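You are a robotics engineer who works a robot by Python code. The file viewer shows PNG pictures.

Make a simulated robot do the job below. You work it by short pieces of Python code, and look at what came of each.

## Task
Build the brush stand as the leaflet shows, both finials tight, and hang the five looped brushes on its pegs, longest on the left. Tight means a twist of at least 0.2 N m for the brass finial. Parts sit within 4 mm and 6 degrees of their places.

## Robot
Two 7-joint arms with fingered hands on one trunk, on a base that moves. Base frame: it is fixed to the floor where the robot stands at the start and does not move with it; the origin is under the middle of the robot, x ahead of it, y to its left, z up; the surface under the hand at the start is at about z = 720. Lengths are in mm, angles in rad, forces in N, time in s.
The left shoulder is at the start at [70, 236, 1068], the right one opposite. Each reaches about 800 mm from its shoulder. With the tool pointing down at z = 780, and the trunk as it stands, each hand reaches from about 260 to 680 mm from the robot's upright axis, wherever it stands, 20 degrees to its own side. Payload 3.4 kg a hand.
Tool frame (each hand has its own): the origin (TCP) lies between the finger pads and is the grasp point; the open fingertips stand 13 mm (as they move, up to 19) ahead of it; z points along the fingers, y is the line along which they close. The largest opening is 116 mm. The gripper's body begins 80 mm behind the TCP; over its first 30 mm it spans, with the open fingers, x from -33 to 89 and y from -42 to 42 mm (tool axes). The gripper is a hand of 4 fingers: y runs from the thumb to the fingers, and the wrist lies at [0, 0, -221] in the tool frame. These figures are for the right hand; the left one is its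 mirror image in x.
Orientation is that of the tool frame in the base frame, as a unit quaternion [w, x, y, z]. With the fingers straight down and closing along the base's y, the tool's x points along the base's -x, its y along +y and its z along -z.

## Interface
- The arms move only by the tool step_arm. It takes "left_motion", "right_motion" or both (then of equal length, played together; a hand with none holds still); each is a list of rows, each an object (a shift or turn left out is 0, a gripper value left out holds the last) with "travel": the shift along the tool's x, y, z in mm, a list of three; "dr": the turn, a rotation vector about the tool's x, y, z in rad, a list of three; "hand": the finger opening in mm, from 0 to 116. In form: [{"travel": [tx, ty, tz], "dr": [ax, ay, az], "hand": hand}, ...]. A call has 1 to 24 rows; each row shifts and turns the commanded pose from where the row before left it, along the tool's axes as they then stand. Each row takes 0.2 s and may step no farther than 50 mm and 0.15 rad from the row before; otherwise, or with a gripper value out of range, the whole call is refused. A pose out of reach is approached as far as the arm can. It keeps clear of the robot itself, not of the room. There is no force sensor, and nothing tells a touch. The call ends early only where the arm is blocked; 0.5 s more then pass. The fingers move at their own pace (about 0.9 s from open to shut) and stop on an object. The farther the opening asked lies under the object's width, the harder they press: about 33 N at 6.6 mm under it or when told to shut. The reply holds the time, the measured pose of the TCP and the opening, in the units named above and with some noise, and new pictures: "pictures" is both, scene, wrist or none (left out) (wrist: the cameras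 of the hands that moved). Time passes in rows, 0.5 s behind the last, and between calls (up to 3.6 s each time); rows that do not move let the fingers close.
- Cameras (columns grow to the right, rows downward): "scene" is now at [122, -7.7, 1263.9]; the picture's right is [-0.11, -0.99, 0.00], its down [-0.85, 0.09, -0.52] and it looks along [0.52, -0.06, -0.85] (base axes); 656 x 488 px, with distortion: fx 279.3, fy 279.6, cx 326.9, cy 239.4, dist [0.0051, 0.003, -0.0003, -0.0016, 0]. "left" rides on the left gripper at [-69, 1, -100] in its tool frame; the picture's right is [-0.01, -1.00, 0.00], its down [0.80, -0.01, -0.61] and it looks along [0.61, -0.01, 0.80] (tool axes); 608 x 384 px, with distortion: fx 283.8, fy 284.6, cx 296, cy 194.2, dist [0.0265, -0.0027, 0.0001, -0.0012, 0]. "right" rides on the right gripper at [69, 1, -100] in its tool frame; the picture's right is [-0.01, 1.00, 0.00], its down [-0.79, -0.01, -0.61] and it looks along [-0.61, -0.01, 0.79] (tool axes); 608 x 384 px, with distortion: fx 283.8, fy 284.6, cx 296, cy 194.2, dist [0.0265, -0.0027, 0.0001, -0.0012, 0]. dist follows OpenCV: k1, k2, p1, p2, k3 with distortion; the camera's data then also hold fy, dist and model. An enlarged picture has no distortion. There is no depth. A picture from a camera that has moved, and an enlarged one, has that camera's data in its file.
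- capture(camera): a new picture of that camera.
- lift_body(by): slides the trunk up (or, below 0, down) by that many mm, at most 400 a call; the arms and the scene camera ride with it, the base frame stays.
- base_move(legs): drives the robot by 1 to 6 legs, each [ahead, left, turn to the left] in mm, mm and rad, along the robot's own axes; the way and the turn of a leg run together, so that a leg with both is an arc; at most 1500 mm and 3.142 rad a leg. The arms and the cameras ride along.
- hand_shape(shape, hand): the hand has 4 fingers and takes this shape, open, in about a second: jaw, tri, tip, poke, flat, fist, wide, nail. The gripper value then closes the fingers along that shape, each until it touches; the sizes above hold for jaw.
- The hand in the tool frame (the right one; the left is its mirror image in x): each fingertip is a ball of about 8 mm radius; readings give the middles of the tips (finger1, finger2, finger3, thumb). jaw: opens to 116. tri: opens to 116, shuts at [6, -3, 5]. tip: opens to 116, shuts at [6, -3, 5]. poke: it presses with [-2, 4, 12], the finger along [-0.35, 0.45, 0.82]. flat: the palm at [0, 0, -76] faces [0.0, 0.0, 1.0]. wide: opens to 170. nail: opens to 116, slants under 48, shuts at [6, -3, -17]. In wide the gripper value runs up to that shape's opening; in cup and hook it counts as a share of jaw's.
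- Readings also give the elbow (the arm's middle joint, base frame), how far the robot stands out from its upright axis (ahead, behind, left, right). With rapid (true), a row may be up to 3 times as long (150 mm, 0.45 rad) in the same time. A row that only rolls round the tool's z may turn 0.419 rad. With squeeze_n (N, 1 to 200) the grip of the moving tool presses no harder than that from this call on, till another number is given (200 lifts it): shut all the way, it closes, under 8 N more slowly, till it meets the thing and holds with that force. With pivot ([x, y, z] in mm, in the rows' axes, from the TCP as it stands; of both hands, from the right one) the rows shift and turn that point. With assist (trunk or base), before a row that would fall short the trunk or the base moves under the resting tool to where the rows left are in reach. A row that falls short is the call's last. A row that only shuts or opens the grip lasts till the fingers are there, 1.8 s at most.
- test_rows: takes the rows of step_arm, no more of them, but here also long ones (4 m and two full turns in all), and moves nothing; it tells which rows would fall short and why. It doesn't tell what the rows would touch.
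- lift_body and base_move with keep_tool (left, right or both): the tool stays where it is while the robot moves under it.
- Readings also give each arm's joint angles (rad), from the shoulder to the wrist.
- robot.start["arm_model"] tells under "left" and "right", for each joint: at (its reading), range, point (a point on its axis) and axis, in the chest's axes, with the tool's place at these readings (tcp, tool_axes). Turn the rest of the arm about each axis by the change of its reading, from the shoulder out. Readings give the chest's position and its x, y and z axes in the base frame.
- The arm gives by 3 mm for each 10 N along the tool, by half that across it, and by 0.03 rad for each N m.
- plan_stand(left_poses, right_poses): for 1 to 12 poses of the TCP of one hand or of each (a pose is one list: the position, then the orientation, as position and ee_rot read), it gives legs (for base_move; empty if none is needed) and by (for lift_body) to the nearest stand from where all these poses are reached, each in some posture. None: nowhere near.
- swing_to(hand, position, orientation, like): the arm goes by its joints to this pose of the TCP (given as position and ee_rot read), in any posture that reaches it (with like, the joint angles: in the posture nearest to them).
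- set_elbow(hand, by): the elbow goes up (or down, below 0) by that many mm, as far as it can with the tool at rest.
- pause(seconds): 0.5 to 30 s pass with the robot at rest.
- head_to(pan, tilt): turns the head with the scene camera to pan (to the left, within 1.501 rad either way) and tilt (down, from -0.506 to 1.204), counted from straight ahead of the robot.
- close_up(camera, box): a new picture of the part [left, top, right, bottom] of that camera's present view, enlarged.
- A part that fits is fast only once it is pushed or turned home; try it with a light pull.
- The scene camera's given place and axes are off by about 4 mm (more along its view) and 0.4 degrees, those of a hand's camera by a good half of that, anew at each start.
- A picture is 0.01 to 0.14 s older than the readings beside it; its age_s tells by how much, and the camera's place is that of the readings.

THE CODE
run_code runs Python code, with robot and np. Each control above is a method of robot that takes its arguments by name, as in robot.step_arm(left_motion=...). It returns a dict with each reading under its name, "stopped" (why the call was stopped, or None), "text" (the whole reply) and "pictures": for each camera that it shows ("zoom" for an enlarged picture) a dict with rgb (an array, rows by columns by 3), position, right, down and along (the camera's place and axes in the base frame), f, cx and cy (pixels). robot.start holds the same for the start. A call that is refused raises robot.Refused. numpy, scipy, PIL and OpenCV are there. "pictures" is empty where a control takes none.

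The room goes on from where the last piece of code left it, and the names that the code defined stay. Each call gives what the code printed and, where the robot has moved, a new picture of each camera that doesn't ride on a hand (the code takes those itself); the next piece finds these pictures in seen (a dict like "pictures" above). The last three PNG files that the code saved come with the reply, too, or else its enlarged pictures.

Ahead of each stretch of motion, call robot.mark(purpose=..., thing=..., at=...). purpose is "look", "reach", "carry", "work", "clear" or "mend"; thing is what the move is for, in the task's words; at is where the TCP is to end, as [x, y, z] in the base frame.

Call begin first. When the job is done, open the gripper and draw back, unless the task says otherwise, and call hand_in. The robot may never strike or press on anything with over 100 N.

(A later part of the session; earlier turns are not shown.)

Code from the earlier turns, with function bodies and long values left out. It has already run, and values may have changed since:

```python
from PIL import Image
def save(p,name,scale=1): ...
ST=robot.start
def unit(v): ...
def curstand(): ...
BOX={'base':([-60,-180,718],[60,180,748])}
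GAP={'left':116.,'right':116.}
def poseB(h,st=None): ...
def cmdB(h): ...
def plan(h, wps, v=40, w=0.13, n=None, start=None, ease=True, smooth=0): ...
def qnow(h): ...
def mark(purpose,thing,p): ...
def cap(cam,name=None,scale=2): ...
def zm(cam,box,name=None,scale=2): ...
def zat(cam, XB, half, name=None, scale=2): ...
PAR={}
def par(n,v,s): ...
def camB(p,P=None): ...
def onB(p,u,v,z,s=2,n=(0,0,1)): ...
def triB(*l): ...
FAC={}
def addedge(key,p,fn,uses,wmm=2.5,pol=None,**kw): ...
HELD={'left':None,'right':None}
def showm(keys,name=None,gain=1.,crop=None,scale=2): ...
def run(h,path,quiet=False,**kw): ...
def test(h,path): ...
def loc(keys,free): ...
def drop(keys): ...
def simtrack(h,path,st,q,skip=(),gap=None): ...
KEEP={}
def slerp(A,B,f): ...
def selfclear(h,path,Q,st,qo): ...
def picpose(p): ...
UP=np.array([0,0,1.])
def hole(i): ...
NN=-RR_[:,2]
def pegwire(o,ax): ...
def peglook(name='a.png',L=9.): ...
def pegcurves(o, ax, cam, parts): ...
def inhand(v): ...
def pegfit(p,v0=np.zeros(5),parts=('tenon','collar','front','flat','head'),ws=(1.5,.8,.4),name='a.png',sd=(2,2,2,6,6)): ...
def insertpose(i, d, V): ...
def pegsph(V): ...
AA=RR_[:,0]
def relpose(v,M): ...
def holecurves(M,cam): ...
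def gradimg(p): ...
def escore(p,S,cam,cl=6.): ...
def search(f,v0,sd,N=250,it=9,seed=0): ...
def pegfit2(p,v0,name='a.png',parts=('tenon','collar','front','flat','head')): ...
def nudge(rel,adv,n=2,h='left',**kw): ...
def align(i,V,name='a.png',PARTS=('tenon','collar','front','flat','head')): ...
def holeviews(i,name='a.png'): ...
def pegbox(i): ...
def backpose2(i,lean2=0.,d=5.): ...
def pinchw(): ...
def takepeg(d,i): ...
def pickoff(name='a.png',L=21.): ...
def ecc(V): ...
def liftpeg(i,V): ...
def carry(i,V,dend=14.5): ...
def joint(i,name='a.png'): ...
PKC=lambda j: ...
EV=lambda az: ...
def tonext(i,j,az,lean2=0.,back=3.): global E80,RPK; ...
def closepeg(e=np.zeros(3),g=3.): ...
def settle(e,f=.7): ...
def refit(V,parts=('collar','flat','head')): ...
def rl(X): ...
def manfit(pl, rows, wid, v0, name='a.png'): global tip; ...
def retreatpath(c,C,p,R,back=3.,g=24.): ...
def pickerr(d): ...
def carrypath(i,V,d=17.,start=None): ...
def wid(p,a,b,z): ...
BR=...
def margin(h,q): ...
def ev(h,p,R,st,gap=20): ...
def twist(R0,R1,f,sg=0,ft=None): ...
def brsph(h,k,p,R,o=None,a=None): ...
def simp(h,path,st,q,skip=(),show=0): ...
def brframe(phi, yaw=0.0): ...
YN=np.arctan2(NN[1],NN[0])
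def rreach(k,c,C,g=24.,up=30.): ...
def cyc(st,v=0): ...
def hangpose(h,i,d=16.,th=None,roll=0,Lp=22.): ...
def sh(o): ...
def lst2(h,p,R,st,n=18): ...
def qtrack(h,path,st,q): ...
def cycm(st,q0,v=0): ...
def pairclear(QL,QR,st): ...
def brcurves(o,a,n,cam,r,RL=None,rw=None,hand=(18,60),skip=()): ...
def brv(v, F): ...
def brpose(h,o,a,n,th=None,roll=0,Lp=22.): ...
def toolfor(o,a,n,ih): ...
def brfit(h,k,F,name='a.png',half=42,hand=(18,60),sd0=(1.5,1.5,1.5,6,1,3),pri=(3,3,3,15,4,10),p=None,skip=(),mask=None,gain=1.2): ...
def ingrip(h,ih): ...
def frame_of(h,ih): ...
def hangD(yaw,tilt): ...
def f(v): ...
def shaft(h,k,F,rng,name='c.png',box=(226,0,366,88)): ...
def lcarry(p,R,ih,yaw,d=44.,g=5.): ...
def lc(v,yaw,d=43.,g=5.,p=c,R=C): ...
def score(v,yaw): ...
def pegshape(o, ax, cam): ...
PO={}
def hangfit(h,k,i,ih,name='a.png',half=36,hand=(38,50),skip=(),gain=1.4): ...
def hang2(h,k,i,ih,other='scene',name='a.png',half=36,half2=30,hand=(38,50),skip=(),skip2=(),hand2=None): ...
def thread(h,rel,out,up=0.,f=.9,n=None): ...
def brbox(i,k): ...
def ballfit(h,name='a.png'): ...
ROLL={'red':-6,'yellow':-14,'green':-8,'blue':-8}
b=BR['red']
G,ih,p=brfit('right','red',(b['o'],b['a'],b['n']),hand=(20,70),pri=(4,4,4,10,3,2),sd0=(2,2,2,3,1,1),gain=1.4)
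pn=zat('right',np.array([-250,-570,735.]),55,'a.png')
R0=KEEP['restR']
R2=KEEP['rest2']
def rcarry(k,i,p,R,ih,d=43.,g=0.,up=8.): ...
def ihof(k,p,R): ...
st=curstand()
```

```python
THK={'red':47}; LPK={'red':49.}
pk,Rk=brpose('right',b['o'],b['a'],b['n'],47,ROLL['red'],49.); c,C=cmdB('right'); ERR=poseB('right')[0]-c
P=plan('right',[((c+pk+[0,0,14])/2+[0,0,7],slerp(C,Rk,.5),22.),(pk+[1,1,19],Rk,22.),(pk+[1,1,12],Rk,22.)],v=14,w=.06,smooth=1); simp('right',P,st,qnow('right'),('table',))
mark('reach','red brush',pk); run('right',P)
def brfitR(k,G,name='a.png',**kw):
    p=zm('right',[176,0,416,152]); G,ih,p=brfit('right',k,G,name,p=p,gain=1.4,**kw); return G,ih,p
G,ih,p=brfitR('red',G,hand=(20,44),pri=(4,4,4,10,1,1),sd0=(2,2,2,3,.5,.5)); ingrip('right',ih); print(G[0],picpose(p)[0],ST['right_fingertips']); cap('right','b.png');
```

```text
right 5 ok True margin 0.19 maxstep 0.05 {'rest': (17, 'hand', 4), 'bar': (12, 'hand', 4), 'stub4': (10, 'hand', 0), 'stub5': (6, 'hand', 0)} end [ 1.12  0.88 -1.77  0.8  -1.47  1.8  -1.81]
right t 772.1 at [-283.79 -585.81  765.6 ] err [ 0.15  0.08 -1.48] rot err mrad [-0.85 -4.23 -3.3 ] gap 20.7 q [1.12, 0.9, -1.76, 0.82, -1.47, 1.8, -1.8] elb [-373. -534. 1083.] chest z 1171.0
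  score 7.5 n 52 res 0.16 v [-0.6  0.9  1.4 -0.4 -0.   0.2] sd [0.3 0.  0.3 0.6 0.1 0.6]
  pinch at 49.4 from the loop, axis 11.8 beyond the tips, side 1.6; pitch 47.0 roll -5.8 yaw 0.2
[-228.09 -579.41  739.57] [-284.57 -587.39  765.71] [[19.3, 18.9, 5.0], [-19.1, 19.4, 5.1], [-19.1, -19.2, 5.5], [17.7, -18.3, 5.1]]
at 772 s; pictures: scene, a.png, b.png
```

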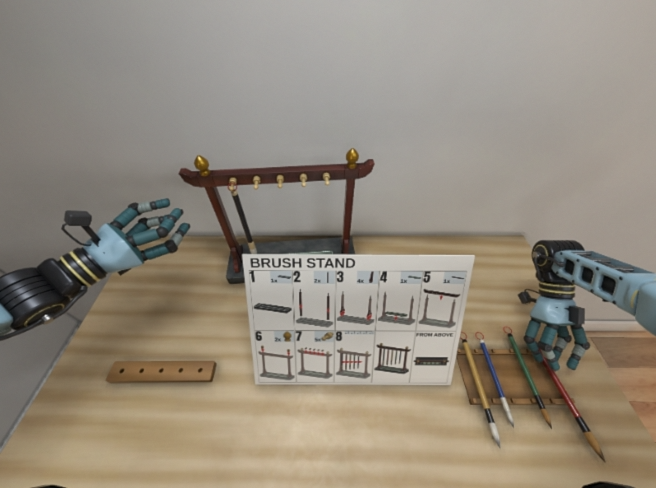

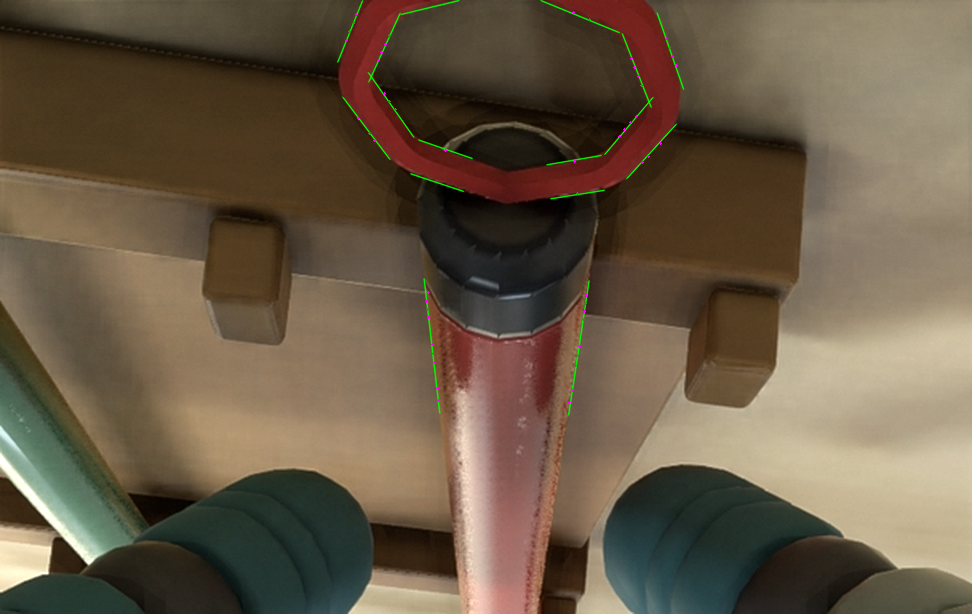

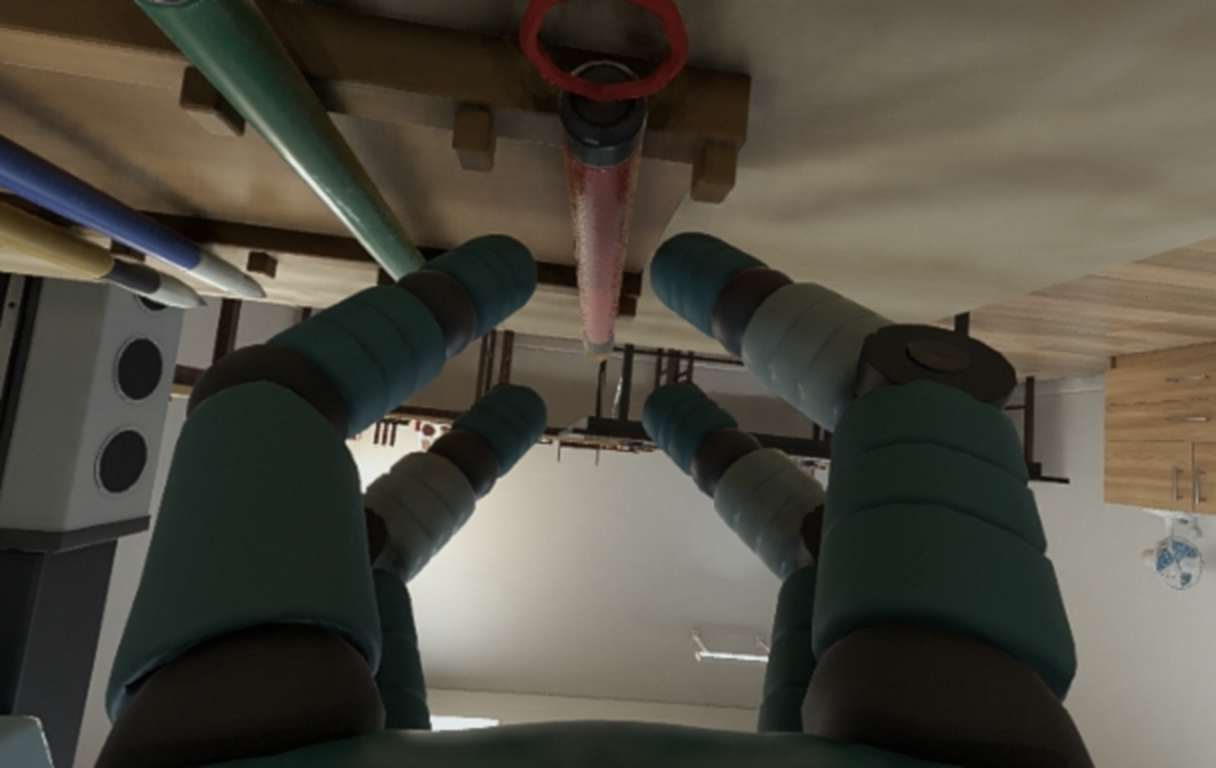

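```python
def sink(k,G,ih,Lp,g=20.,extra=.3):
    L_,e_=ingrip('right',ih); c,C=cmdB('right'); T=poseB('right')[1]; d=-T@e_+G[1]*(Lp-L_)-UP*extra; print('  move',d.round(1))
    run('right',([[c+d*[1,1,.55],C,GAP['right']]] if abs(d[2])>5 else [])+[[c+d,C,GAP['right']]]); return d
sink('red',G,ih,49.5)
G,ih,p=brfitR('red',G,hand=(20,44),pri=(4,4,4,10,1,1),sd0=(2,2,2,3,.5,.5)); ingrip('right',ih); print(G[0],picpose(p)[0],ST['right_fingertips'])
```

```text
pinch at 49.4 from the loop, axis 11.8 beyond the tips, side 1.6; pitch 47.0 roll -5.8 yaw 0.2
  move [ -0.   -0.3 -12.2]
right t 773.0 at [-283.44 -584.64  752.9 ] err [ 0.5   1.58 -1.95] rot err mrad [ 0.99 -4.22 -4.1 ] gap 20.7 q [1.09, 0.85, -1.76, 0.75, -1.46, 1.78, -1.83] elb [-368. -522. 1072.] chest z 1171.0
  score 9.1 n 57 res 0.24 v [ 0.2 -0.6 -1.1  0.2  0.   0.3] sd [0.4 0.1 0.2 0.4 0.1 0.4]
  pinch at 49.7 from the loop, axis -1.0 beyond the tips, side 0.7; pitch 46.8 roll -5.9 yaw 0.2
[-227.88 -580.01  738.51] [-284.59 -587.51  752.05] [[18.7, 20.4, 5.1], [-19.1, 19.4, 5.1], [-19.1, -19.2, 5.5], [17.7, -18.3, 5.1]]
at 773 s; pictures: scene, a.png
```

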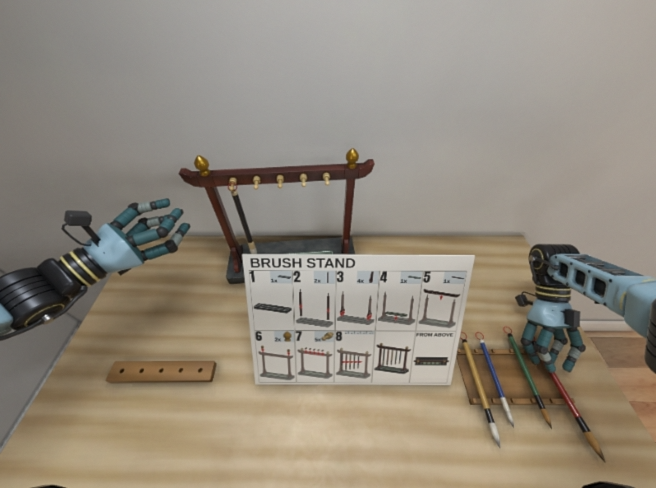

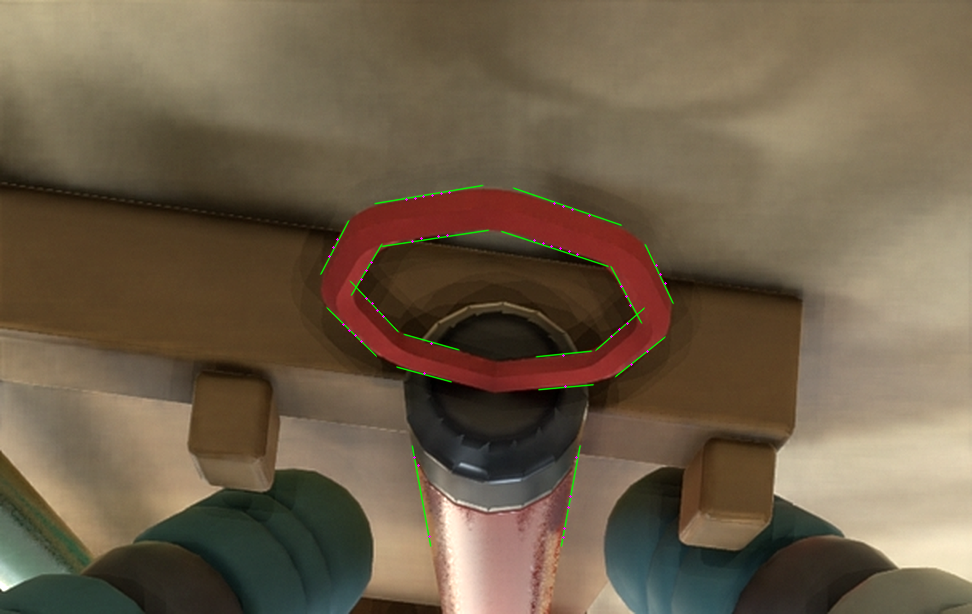

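```python
c,C=cmdB('right'); run('right',[[c,C,5.5]]*5,squeeze_n=20); print(ST['right_fingertips'])
G,ih,p=brfitR('red',G,'b.png',hand=(20,38),pri=(4,4,4,10,2,3),sd0=(1,1,1,3,.5,1.5)); L_,e_=ingrip('right',ih)
assert np.linalg.norm(e_)<3.5
mark('carry','red brush',toolfor(hole(1)-NN*17,-UP,-NN,ih)[0]); run('right',[[c+UP*z,C,5.5] for z in (4,11,19)])
G,ih,p=brfitR('red',frame_of('right',ih),hand=(20,38),pri=(4,4,4,10,2,10),sd0=(1,1,1.5,3,.5,4)); ingrip('right',ih); print(ST['right_fingertips']); zat('scene',b['o']+b['a']*110,170,'c.png');
```

```text
right t 774.7 at [-283.74 -586.22  752.9 ] err [ 0.2   0.01 -1.95] rot err mrad [ 0.73 -2.61  0.34] gap 10.3 q [1.09, 0.85, -1.76, 0.74, -1.46, 1.78, -1.83] elb [-367. -523. 1071.] chest z 1169.9
[[19.0, 13.3, 3.2], [-18.7, 5.2, 2.7], [-18.8, -5.4, 0.6], [17.7, -7.8, 1.3]]
  score 6.1 n 47 res 0.22 v [ 0.9 -4.1  1.4 -5.3  0.8 -0.9] sd [0.4 0.1 0.2 0.4 0.3 0.5]
  pinch at 50.9 from the loop, axis -2.4 beyond the tips, side 4.9; pitch 47.7 roll -0.8 yaw 1.0
Traceback (most recent call last):
  File "code478", line 3, in <module>
    assert np.linalg.norm(e_)<3.5
           ^^^^^^^^^^^^^^^^^^^^^^
AssertionError
at 775 s; pictures: scene, b.png
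```

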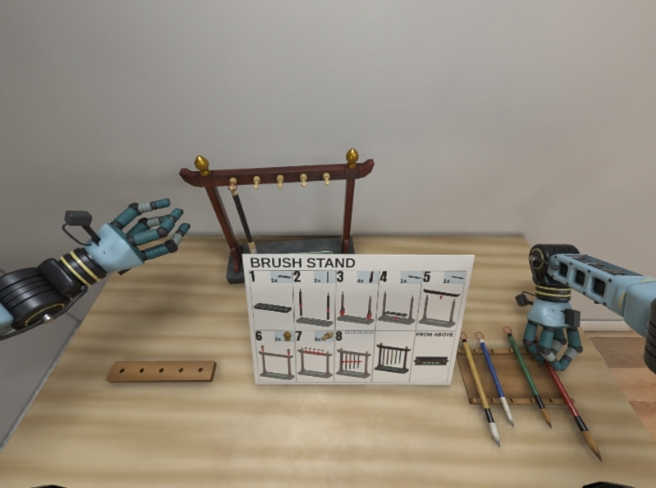

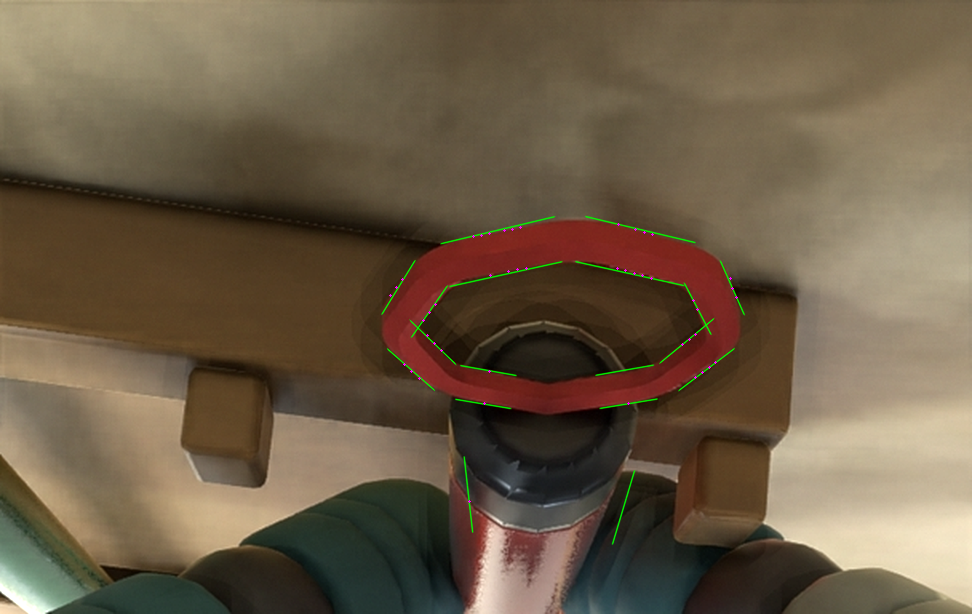

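```python
zm('right',[186,60,406,260],'a.png'); zat('scene',b['o']+b['a']*110,170,'c.png')
G,ih,p=brfitR('red',G,'b.png',hand=(20,38),pri=(4,4,4,10,5,3),sd0=(1,1,1,3,3,1.5)); L_,e_=ingrip('right',ih)
```

```text
score 9.2 n 54 res 0.23 v [-0.2 -0.  -0.1  0.  -3.1  0.3] sd [0.4 0.1 0.2 0.4 0.2 0.4]
  pinch at 50.9 from the loop, axis -2.5 beyond the tips, side 2.2; pitch 47.4 roll -0.8 yaw -2.0
at 775 s; pictures: a.png, c.png, b.png
```

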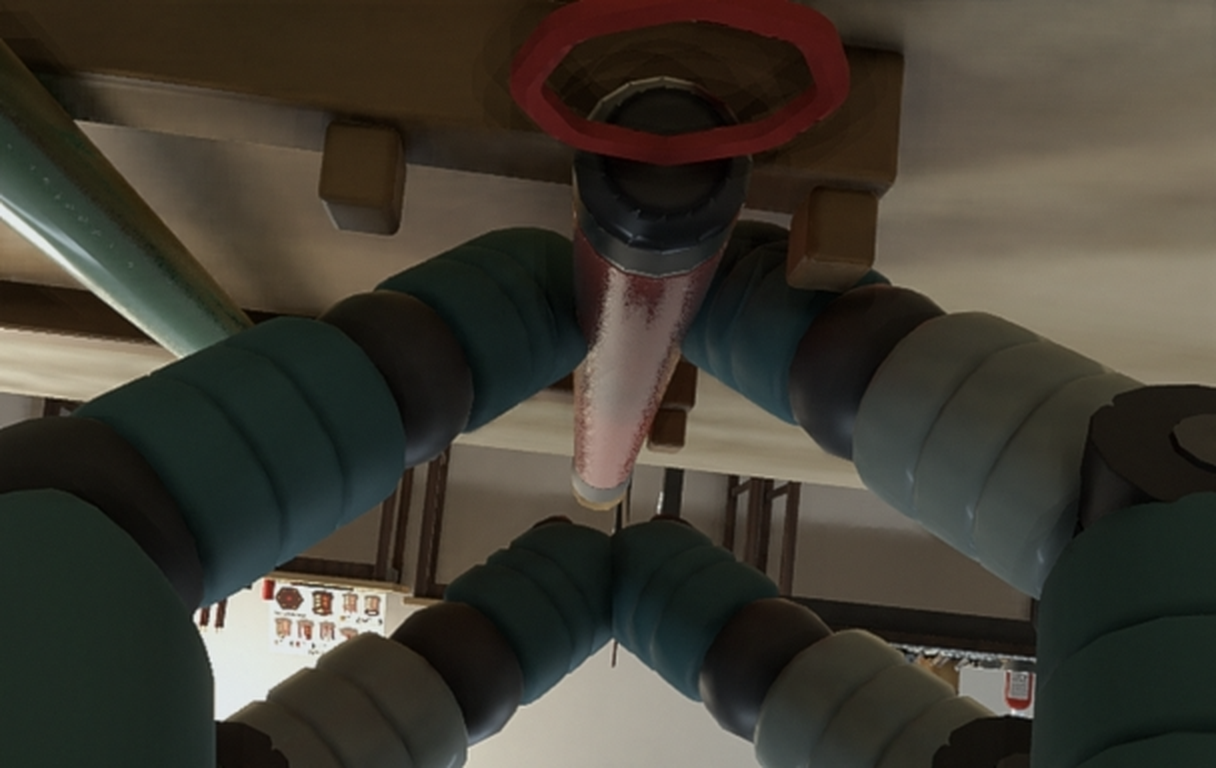

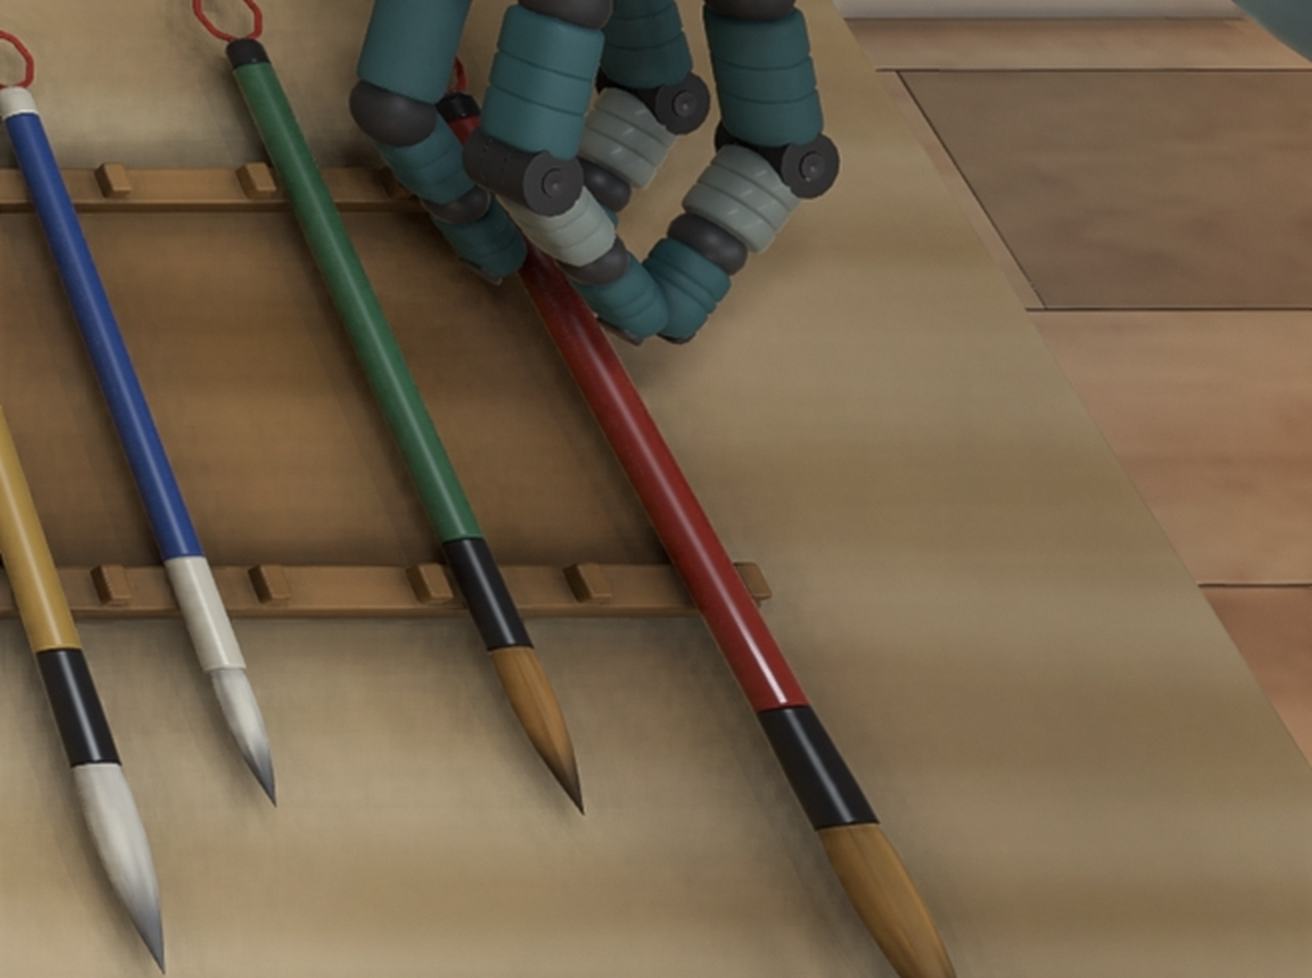

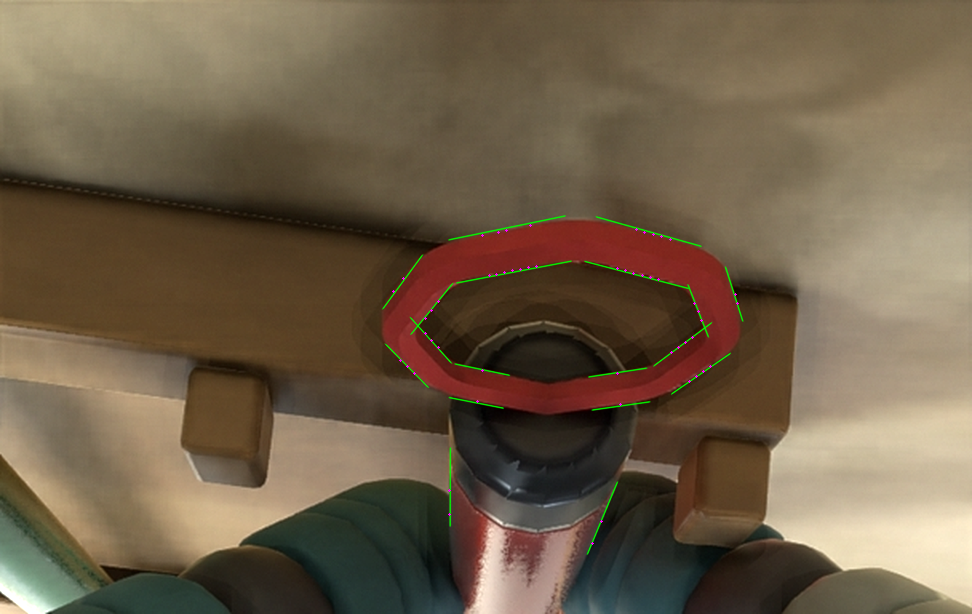

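```python
mark('carry','red brush',toolfor(hole(1)-NN*17,-UP,-NN,ih)[0]); run('right',[[c+UP*z,C,5.5] for z in (4,11,19)])
G,ih2,p=brfitR('red',frame_of('right',ih),hand=(20,38),pri=(4,4,4,10,4,12),sd0=(1,1,2.5,3,1,5)); ingrip('right',ih2); print(ST['right_fingertips']); zat('scene',b['o']+b['a']*110,170,'c.png');
```

```text
right t 775.8 at [-284.02 -586.89  772.2 ] err [-0.08 -0.66 -1.65] rot err mrad [ 2.33 -4.66  3.96] gap 10.2 q [1.13, 0.92, -1.76, 0.86, -1.47, 1.81, -1.79] elb [-378. -536. 1087.] chest z 1170.4
  score 9.2 n 52 res 0.26 v [-0.7 -0.1  1.6  0.9  1.2 -3.7] sd [0.5 0.1 0.2 0.4 0.2 0.4]
  pinch at 50.5 from the loop, axis -2.2 beyond the tips, side 1.6; pitch 50.8 roll -1.9 yaw -0.7
[[19.0, 13.3, 3.2], [-18.3, 5.8, 2.3], [-19.3, -6.0, 2.5], [18.4, -10.5, 2.0]]
at 776 s; pictures: scene, a.png, c.png
```

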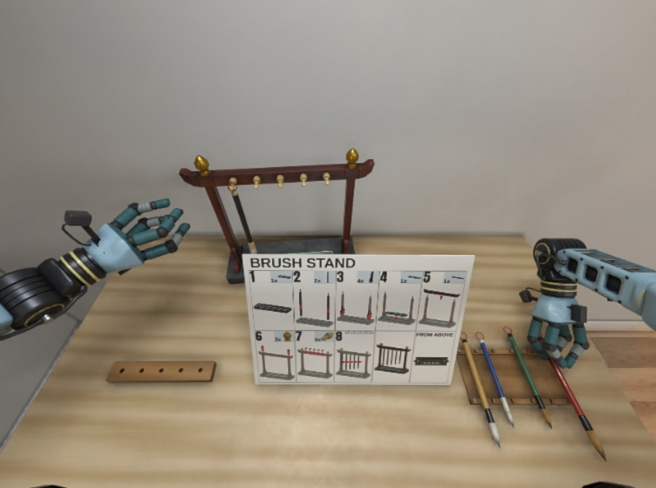

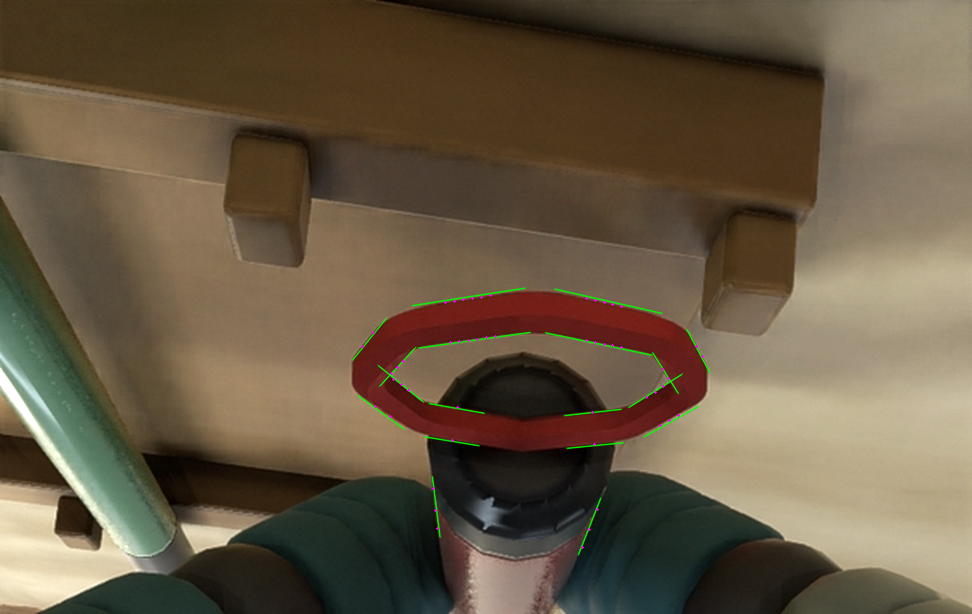

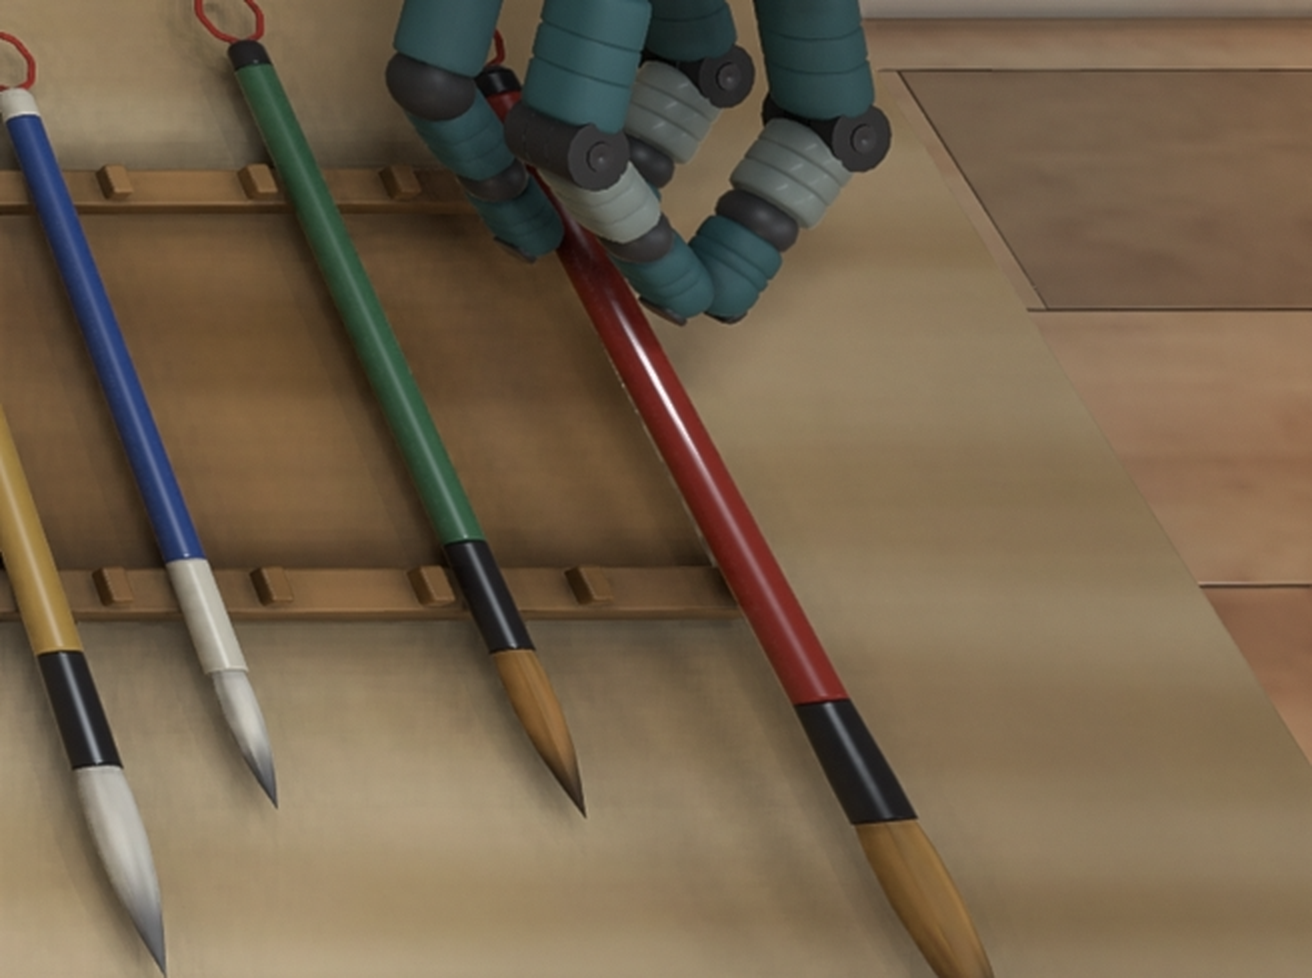

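```python
def heldb(k,ih): return np.c_[ih[0]+np.outer(np.r_[0,np.linspace(18,BR[k]['L']-2,12)],ih[1][:,0]),np.r_[10,np.full(12,BR[k]['r']+1.5)]]
def rup(k,ih,g):
    b=BR[k]; tp=lambda o,a,n:toolfor(o,a,n,ih)+(g,); c,C=cmdB('right'); y=min(b['o'][1],-455)
    return plan('right',[(c+[3,-2,30],C,g),tp(np.array([-170,.6*y+.4*-470,910.]),*brframe(34)),tp(np.array([-85,-440,1042.]),*brframe(86))],v=36,w=.11,smooth=2)
def rin(k,i,ih,g,d=43.,up=6.):
    tp=lambda o,a,n:toolfor(o,a,n,ih)+(g,); H=hole(i)
    return plan('right',[tp(np.array([-54,-320,1048+up]),*brframe(90,YN*.6)),tp(H-NN*60+AA*45+UP*(9+up),-UP,-NN),tp(H-NN*(d+8)+UP*1,-UP,-NN),tp(H-NN*d,-UP,-NN)],v=38,w=.11,smooth=2)
SK=('table','rest','bar')+tuple('stub%d'%j for j in range(6))
ih=ih2; HELD['right']=heldb('red',ih); P=rup('red',ih,5.5); Q=simp('right',P,curstand(),qnow('right')); assert test('right',P)
run('right',P)
G,ih2,p=brfitR('red',frame_of('right',ih),hand=(20,38),pri=(4,4,4,10,4,12),sd0=(2.5,1,2.5,3,1,6)); ingrip('right',ih2); print(ST['right_fingertips']); cap('right','b.png');
```

```text
right 16 ok True margin 0.15 maxstep 0.16 {} end [ 1.49  1.46 -1.49  2.12 -1.98  1.09 -0.86]
every row is in reach
right t 779.6 at [-103.85 -440.19  984.8 ] err [-1.79  0.29 -1.35] rot err mrad [ 5.97  1.12 -4.7 ] gap 8.8 q [1.49, 1.48, -1.5, 2.13, -1.97, 1.09, -0.85] elb [-489. -606. 1168.] chest z 1169.4
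  score 8.0 n 53 res 0.22 v [ 1.3 -2.5 -0.6 -1.6 -0.8 -0.2] sd [0.2 0.1 0.5 0.4 0.2 0.4]
  pinch at 50.0 from the loop, axis -1.5 beyond the tips, side 1.6; pitch 51.0 roll -0.2 yaw -1.4
[[18.2, 13.1, 3.9], [-18.3, 5.8, 2.3], [-19.3, -6.0, 2.5], [17.7, -9.2, 3.3]]
at 780 s; pictures: scene, a.png, b.png
```

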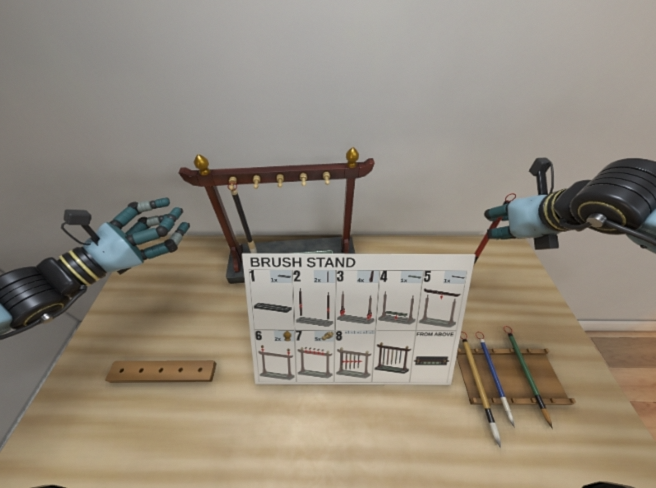

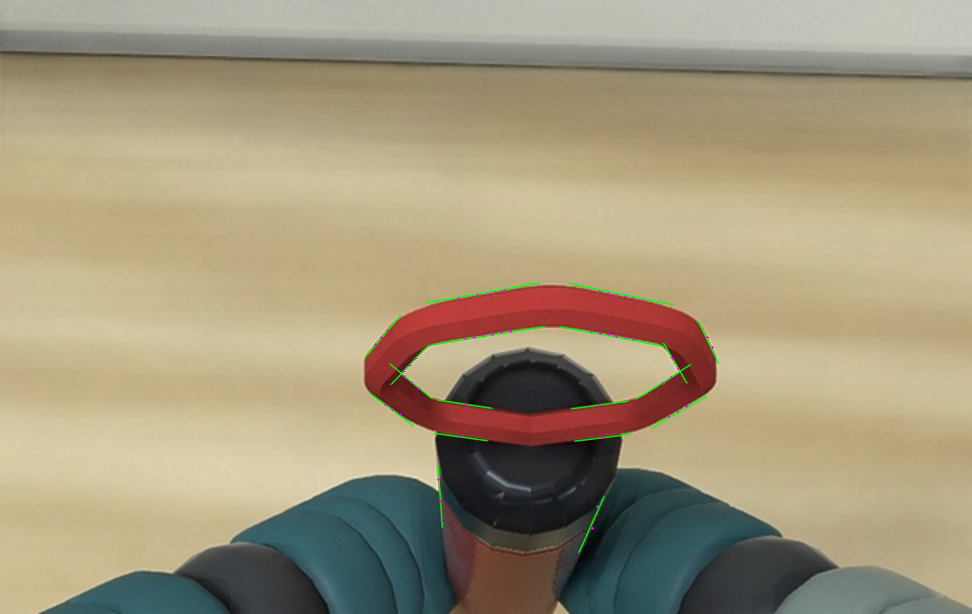

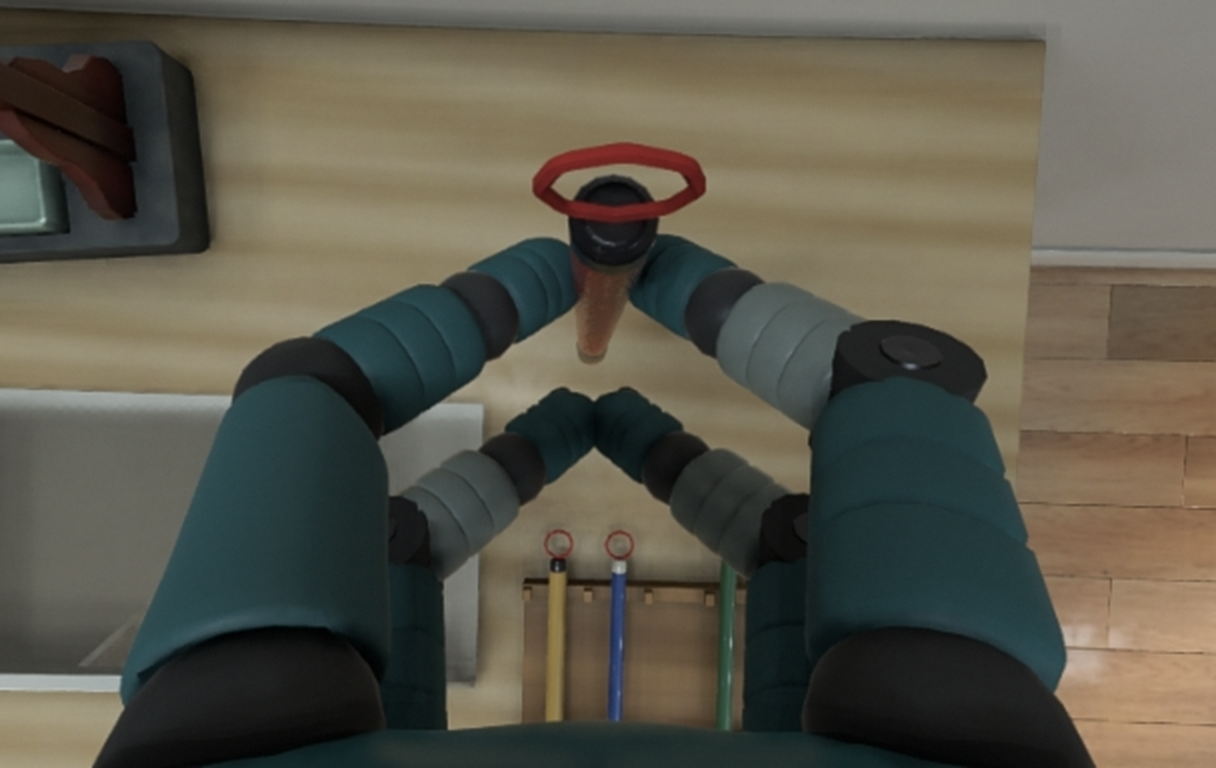

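```python
ih=ih2; HELD['right']=heldb('red',ih); P=rin('red',1,ih,5.5); ok,mj,w,Q=simtrack('right',P,curstand(),qnow('right'),gap=10); sc=selfclear('right',P,Q,curstand(),qnow('left')); print(len(P),ok,mj,w,sc,Q[-1])
assert ok and w.get('leaf',(99,))[0]>12 and sc['hand-other']>15 and all(v[0]>8 for k,v in w.items() if k!='peg1') and test('right',P)
run('right',P)
zat('left',hole(1)-NN*28-UP*10,45,'b.png'); cap('right','c.png'); zat('scene',hole(1)-NN*28,45,'a.png');
```

```text
15 True 0.24 {'leaf': (23, 'hand', 14), 'tray': (30, 'held', 14), 'rail3': (28, 'held', 14), 'peg4': (27, 'held', 9), 'peg3': (23, 'held', 11), 'peg2': (16, 'held', 12), 'peg1': (1, 'held', 14), 'peg0': (27, 'hand', 14), 'br0': (22, 'hand', 14)} {'trunk': 371, 'own': 140, 'other': 119, 'hand-other': 69} [ 1.49 -0.16 -1.57  1.25 -2.32  1.42 -0.21]
every row is in reach
right t 784.0 at [-62.74  38.92 971.4 ] err [ 1.26 -0.47 -0.85] rot err mrad [ 2.64 -2.11 -0.9 ] gap 6.9 q [1.51, -0.14, -1.59, 1.29, -2.31, 1.41, -0.19] elb [-278. -270. 1154.] chest z 1171.2
at 784 s; pictures: scene, b.png, c.png, a.png
```

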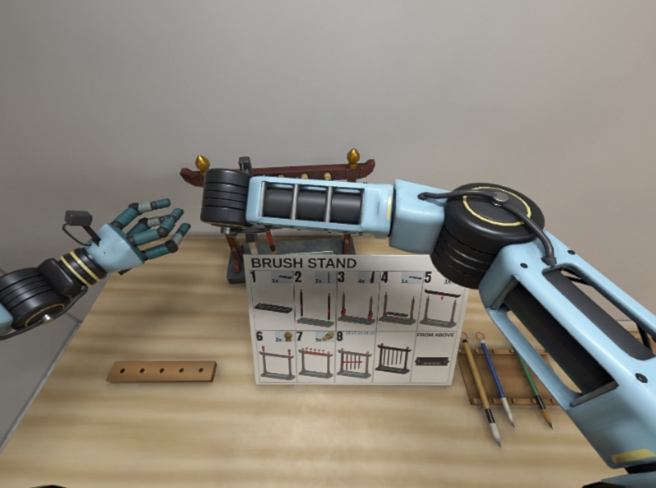

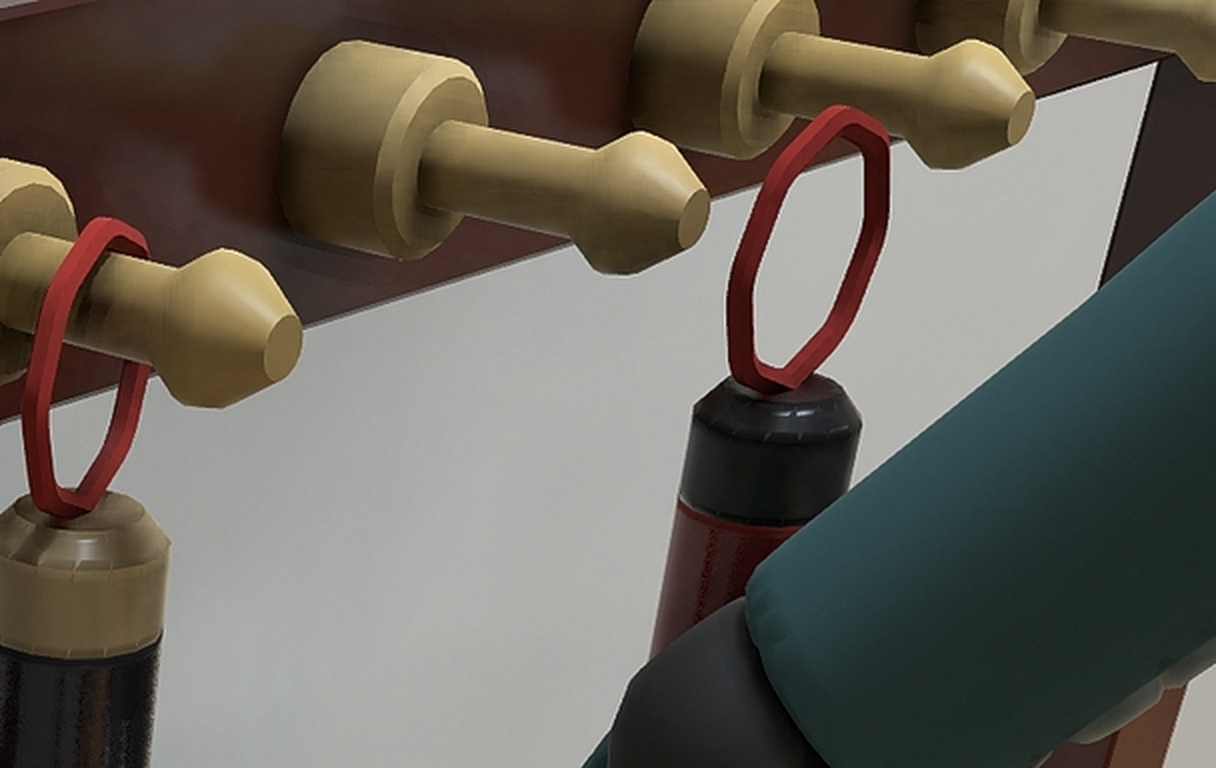

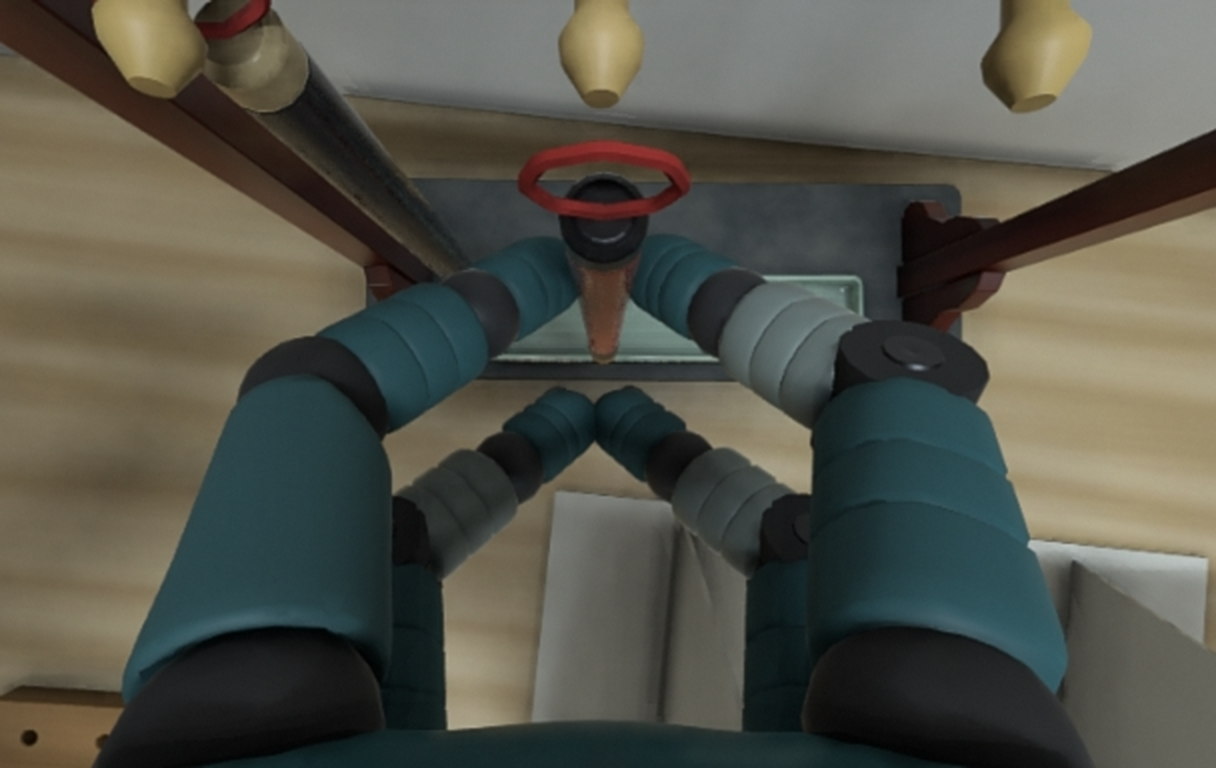

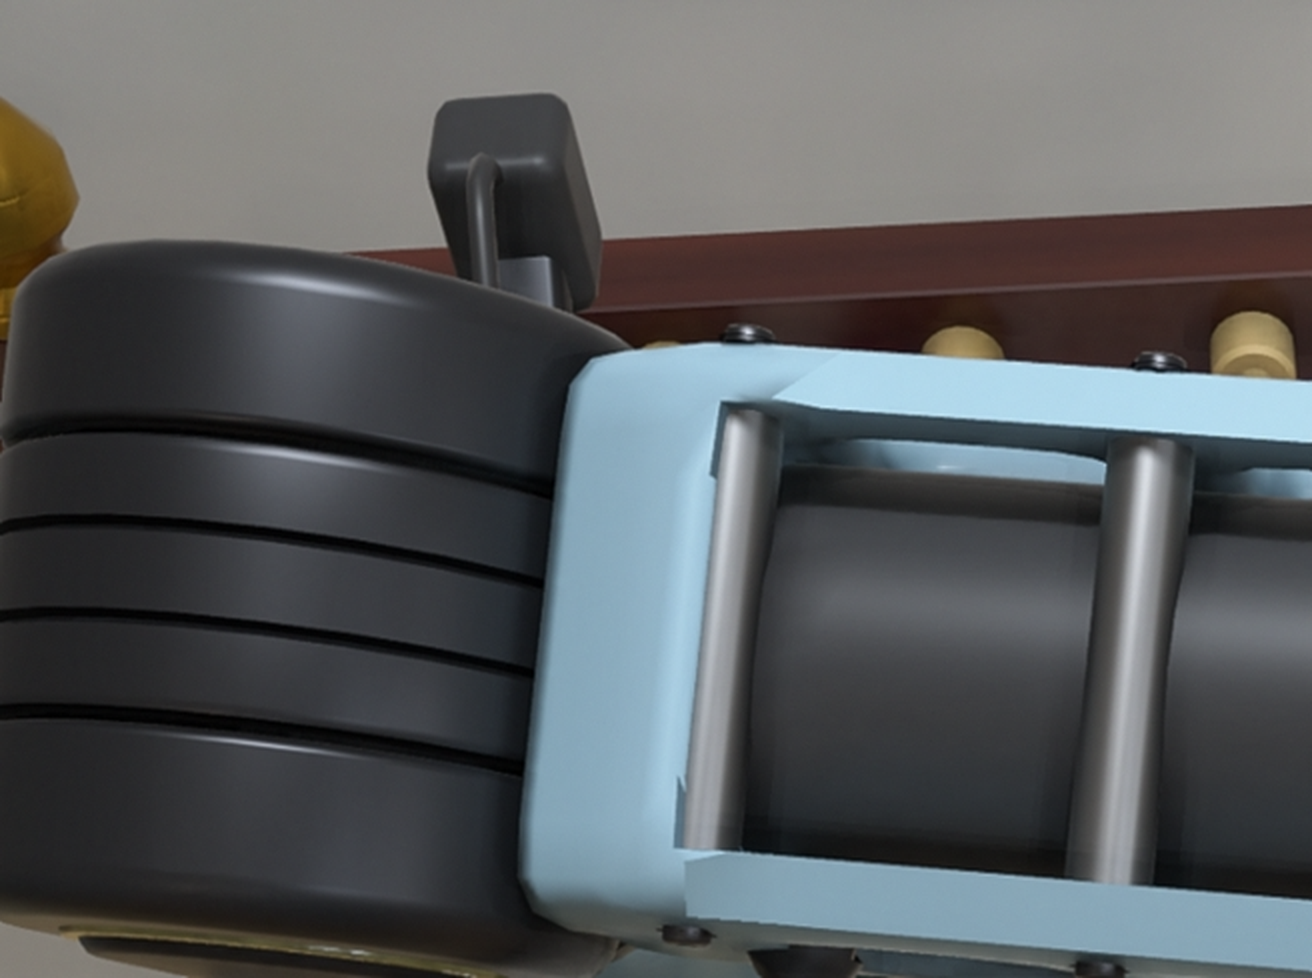

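```python
pegshape0=pegshape
def pegshape(o,ax,cam):
    S=pegshape0(o,ax,cam); w=cam-o; u=unit(w-ax*(w@ax)); v=np.cross(ax,u)
    return S+[(o+ax*13+v*2.9*sg,o+ax*20+v*2.9*sg) for sg in (-1,1)]
def hang3(k,i,ih,name='a.png',hand=(20,38),skip=(),skip2=(),half2=36):
    h='right'; F=frame_of(h,ih); M=hole(i); p=zm('right',[186,0,406,139]); cam=camB(p); r=BR[k]['r']
    G,ih2,_=brfit(h,k,F,None,hand=hand,pri=(4,4,4,10,4,8),sd0=(1.5,1.2,1.5,3,1,2),p=p,skip=skip)
    q=zat('left',(F[0]+M-NN*18)/2-UP*3,half2); c2=camB(q); e1,e2=c2[1][:,0],c2[1][:,1]
    v,s=max((search(lambda v:escore(p,pegshape(M+v,-NN,cam[0]),cam,12.),PO.get(('r',i),np.array([1.5,-1.,0])),[1.5,1.5,1.],N=200,it=8,seed=j) for j in range(2)),key=lambda x:x[1])
    x,s2=max((search(lambda x:escore(q,pegshape(M+e1*x[0]+e2*x[1],-NN,c2[0]),c2,14.),[0,0],[2,2],N=160,it=7,seed=j) for j in range(2)),key=lambda x:x[1]); v2=e1*x[0]+e2*x[1]
    y,s3=max((search(lambda y:escore(q,brcurves(G[0]-v+v2+e1*y[0]+e2*y[1],G[1],G[2],c2[0],r,hand=None,skip=skip2),c2,14.),[0,0],[1.5,2],N=160,it=7,seed=j) for j in range(2)),key=lambda x:x[1])
    par('pg',np.zeros(3),[2.5,2.5,2.5]); PAR['pg']=v.copy(); par('pg2',np.zeros(3),[2.5,2.5,2.5]); PAR['pg2']=v2.copy(); par('rl',np.r_[G[0]-M-v,0,0,0],[4,4,4,10,3,4]); F0_=(M,G[1],G[2]); keys=['pg','l1','pg2','l2']; free=['pg','rl','pg2']
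    def lf(P,key,c,hd,sk,sh=0): return brcurves(*brv(P['rl']+np.r_[P[key]+sh,0,0,0],F0_),c,r,hand=hd,skip=sk)
    addedge('pg',p,lambda P:pegshape(M+P['pg'],-NN,cam[0]),['pg'],.5,thr=2,step=4); addedge('l1',p,lambda P:lf(P,'pg',cam[0],hand,skip),['pg','rl'],.5,thr=2,step=5)
    addedge('pg2',q,lambda P:pegshape(M+P['pg2'],-NN,c2[0]),['pg2'],.6,thr=2,step=4); addedge('l2',q,lambda P:lf(P,'pg2',c2[0],None,skip2,e1*y[0]+e2*y[1]),['pg2','rl'],.6,thr=2,step=4); FAC['l2']['fn']=lambda P:lf(P,'pg2',c2[0],None,skip2)
    res=loc(keys,free); res=loc(keys,free)
    Image.fromarray(np.hstack([showm(['pg','l1'],None,1.4,scale=1.5),showm(['pg2','l2'],None,1.3,scale=1.5)])).save(name); drop(keys); PO['r',i]=PAR['pg'].copy(); d=PAR['rl'][:3]; rel=np.array([d@AA,d[2],-d@NN]); G=brv(PAR['rl'],F0_)
    print('  peg',PAR['pg'].round(1),PAR['pg2'].round(1),'side-view shift',y.round(1),'res',round(res,2),'| loop right/up/out',rel.round(2),'loop yaw',np.degrees(np.arcsin(G[2]@AA)).round(1),'tilt (tip out, tip right)',np.degrees(np.arcsin([-G[1]@NN,G[1]@AA])).round(1)); ingrip('right',ih2); return rel,ih2
rel,ih=hang3('red',1,ih); print(ST['right_fingertips'])
```

```text
score 8.1 n 53 res 0.29 v [ 0.2  0.1 -1.9  0.8  1.8 -0.8] sd [0.2 0.1 0.5 0.4 0.2 0.5]
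  peg [-0.4 -0.4 -1.9] [ 0.3 -1.1  1.8] side-view shift [-1.1  1.2] res 0.34 | loop right/up/out [ 0.26 -0.83 41.25] loop yaw -0.7 tilt (tip out, tip right) [-0.5  2. ]
  pinch at 49.5 from the loop, axis -0.7 beyond the tips, side 1.7; pitch 51.4 roll -0.9 yaw 0.5
[[18.7, 13.9, 4.0], [-18.7, 7.4, 2.6], [-19.4, -5.5, 3.5], [18.3, -10.1, 4.8]]
at 784 s; pictures: a.png
```

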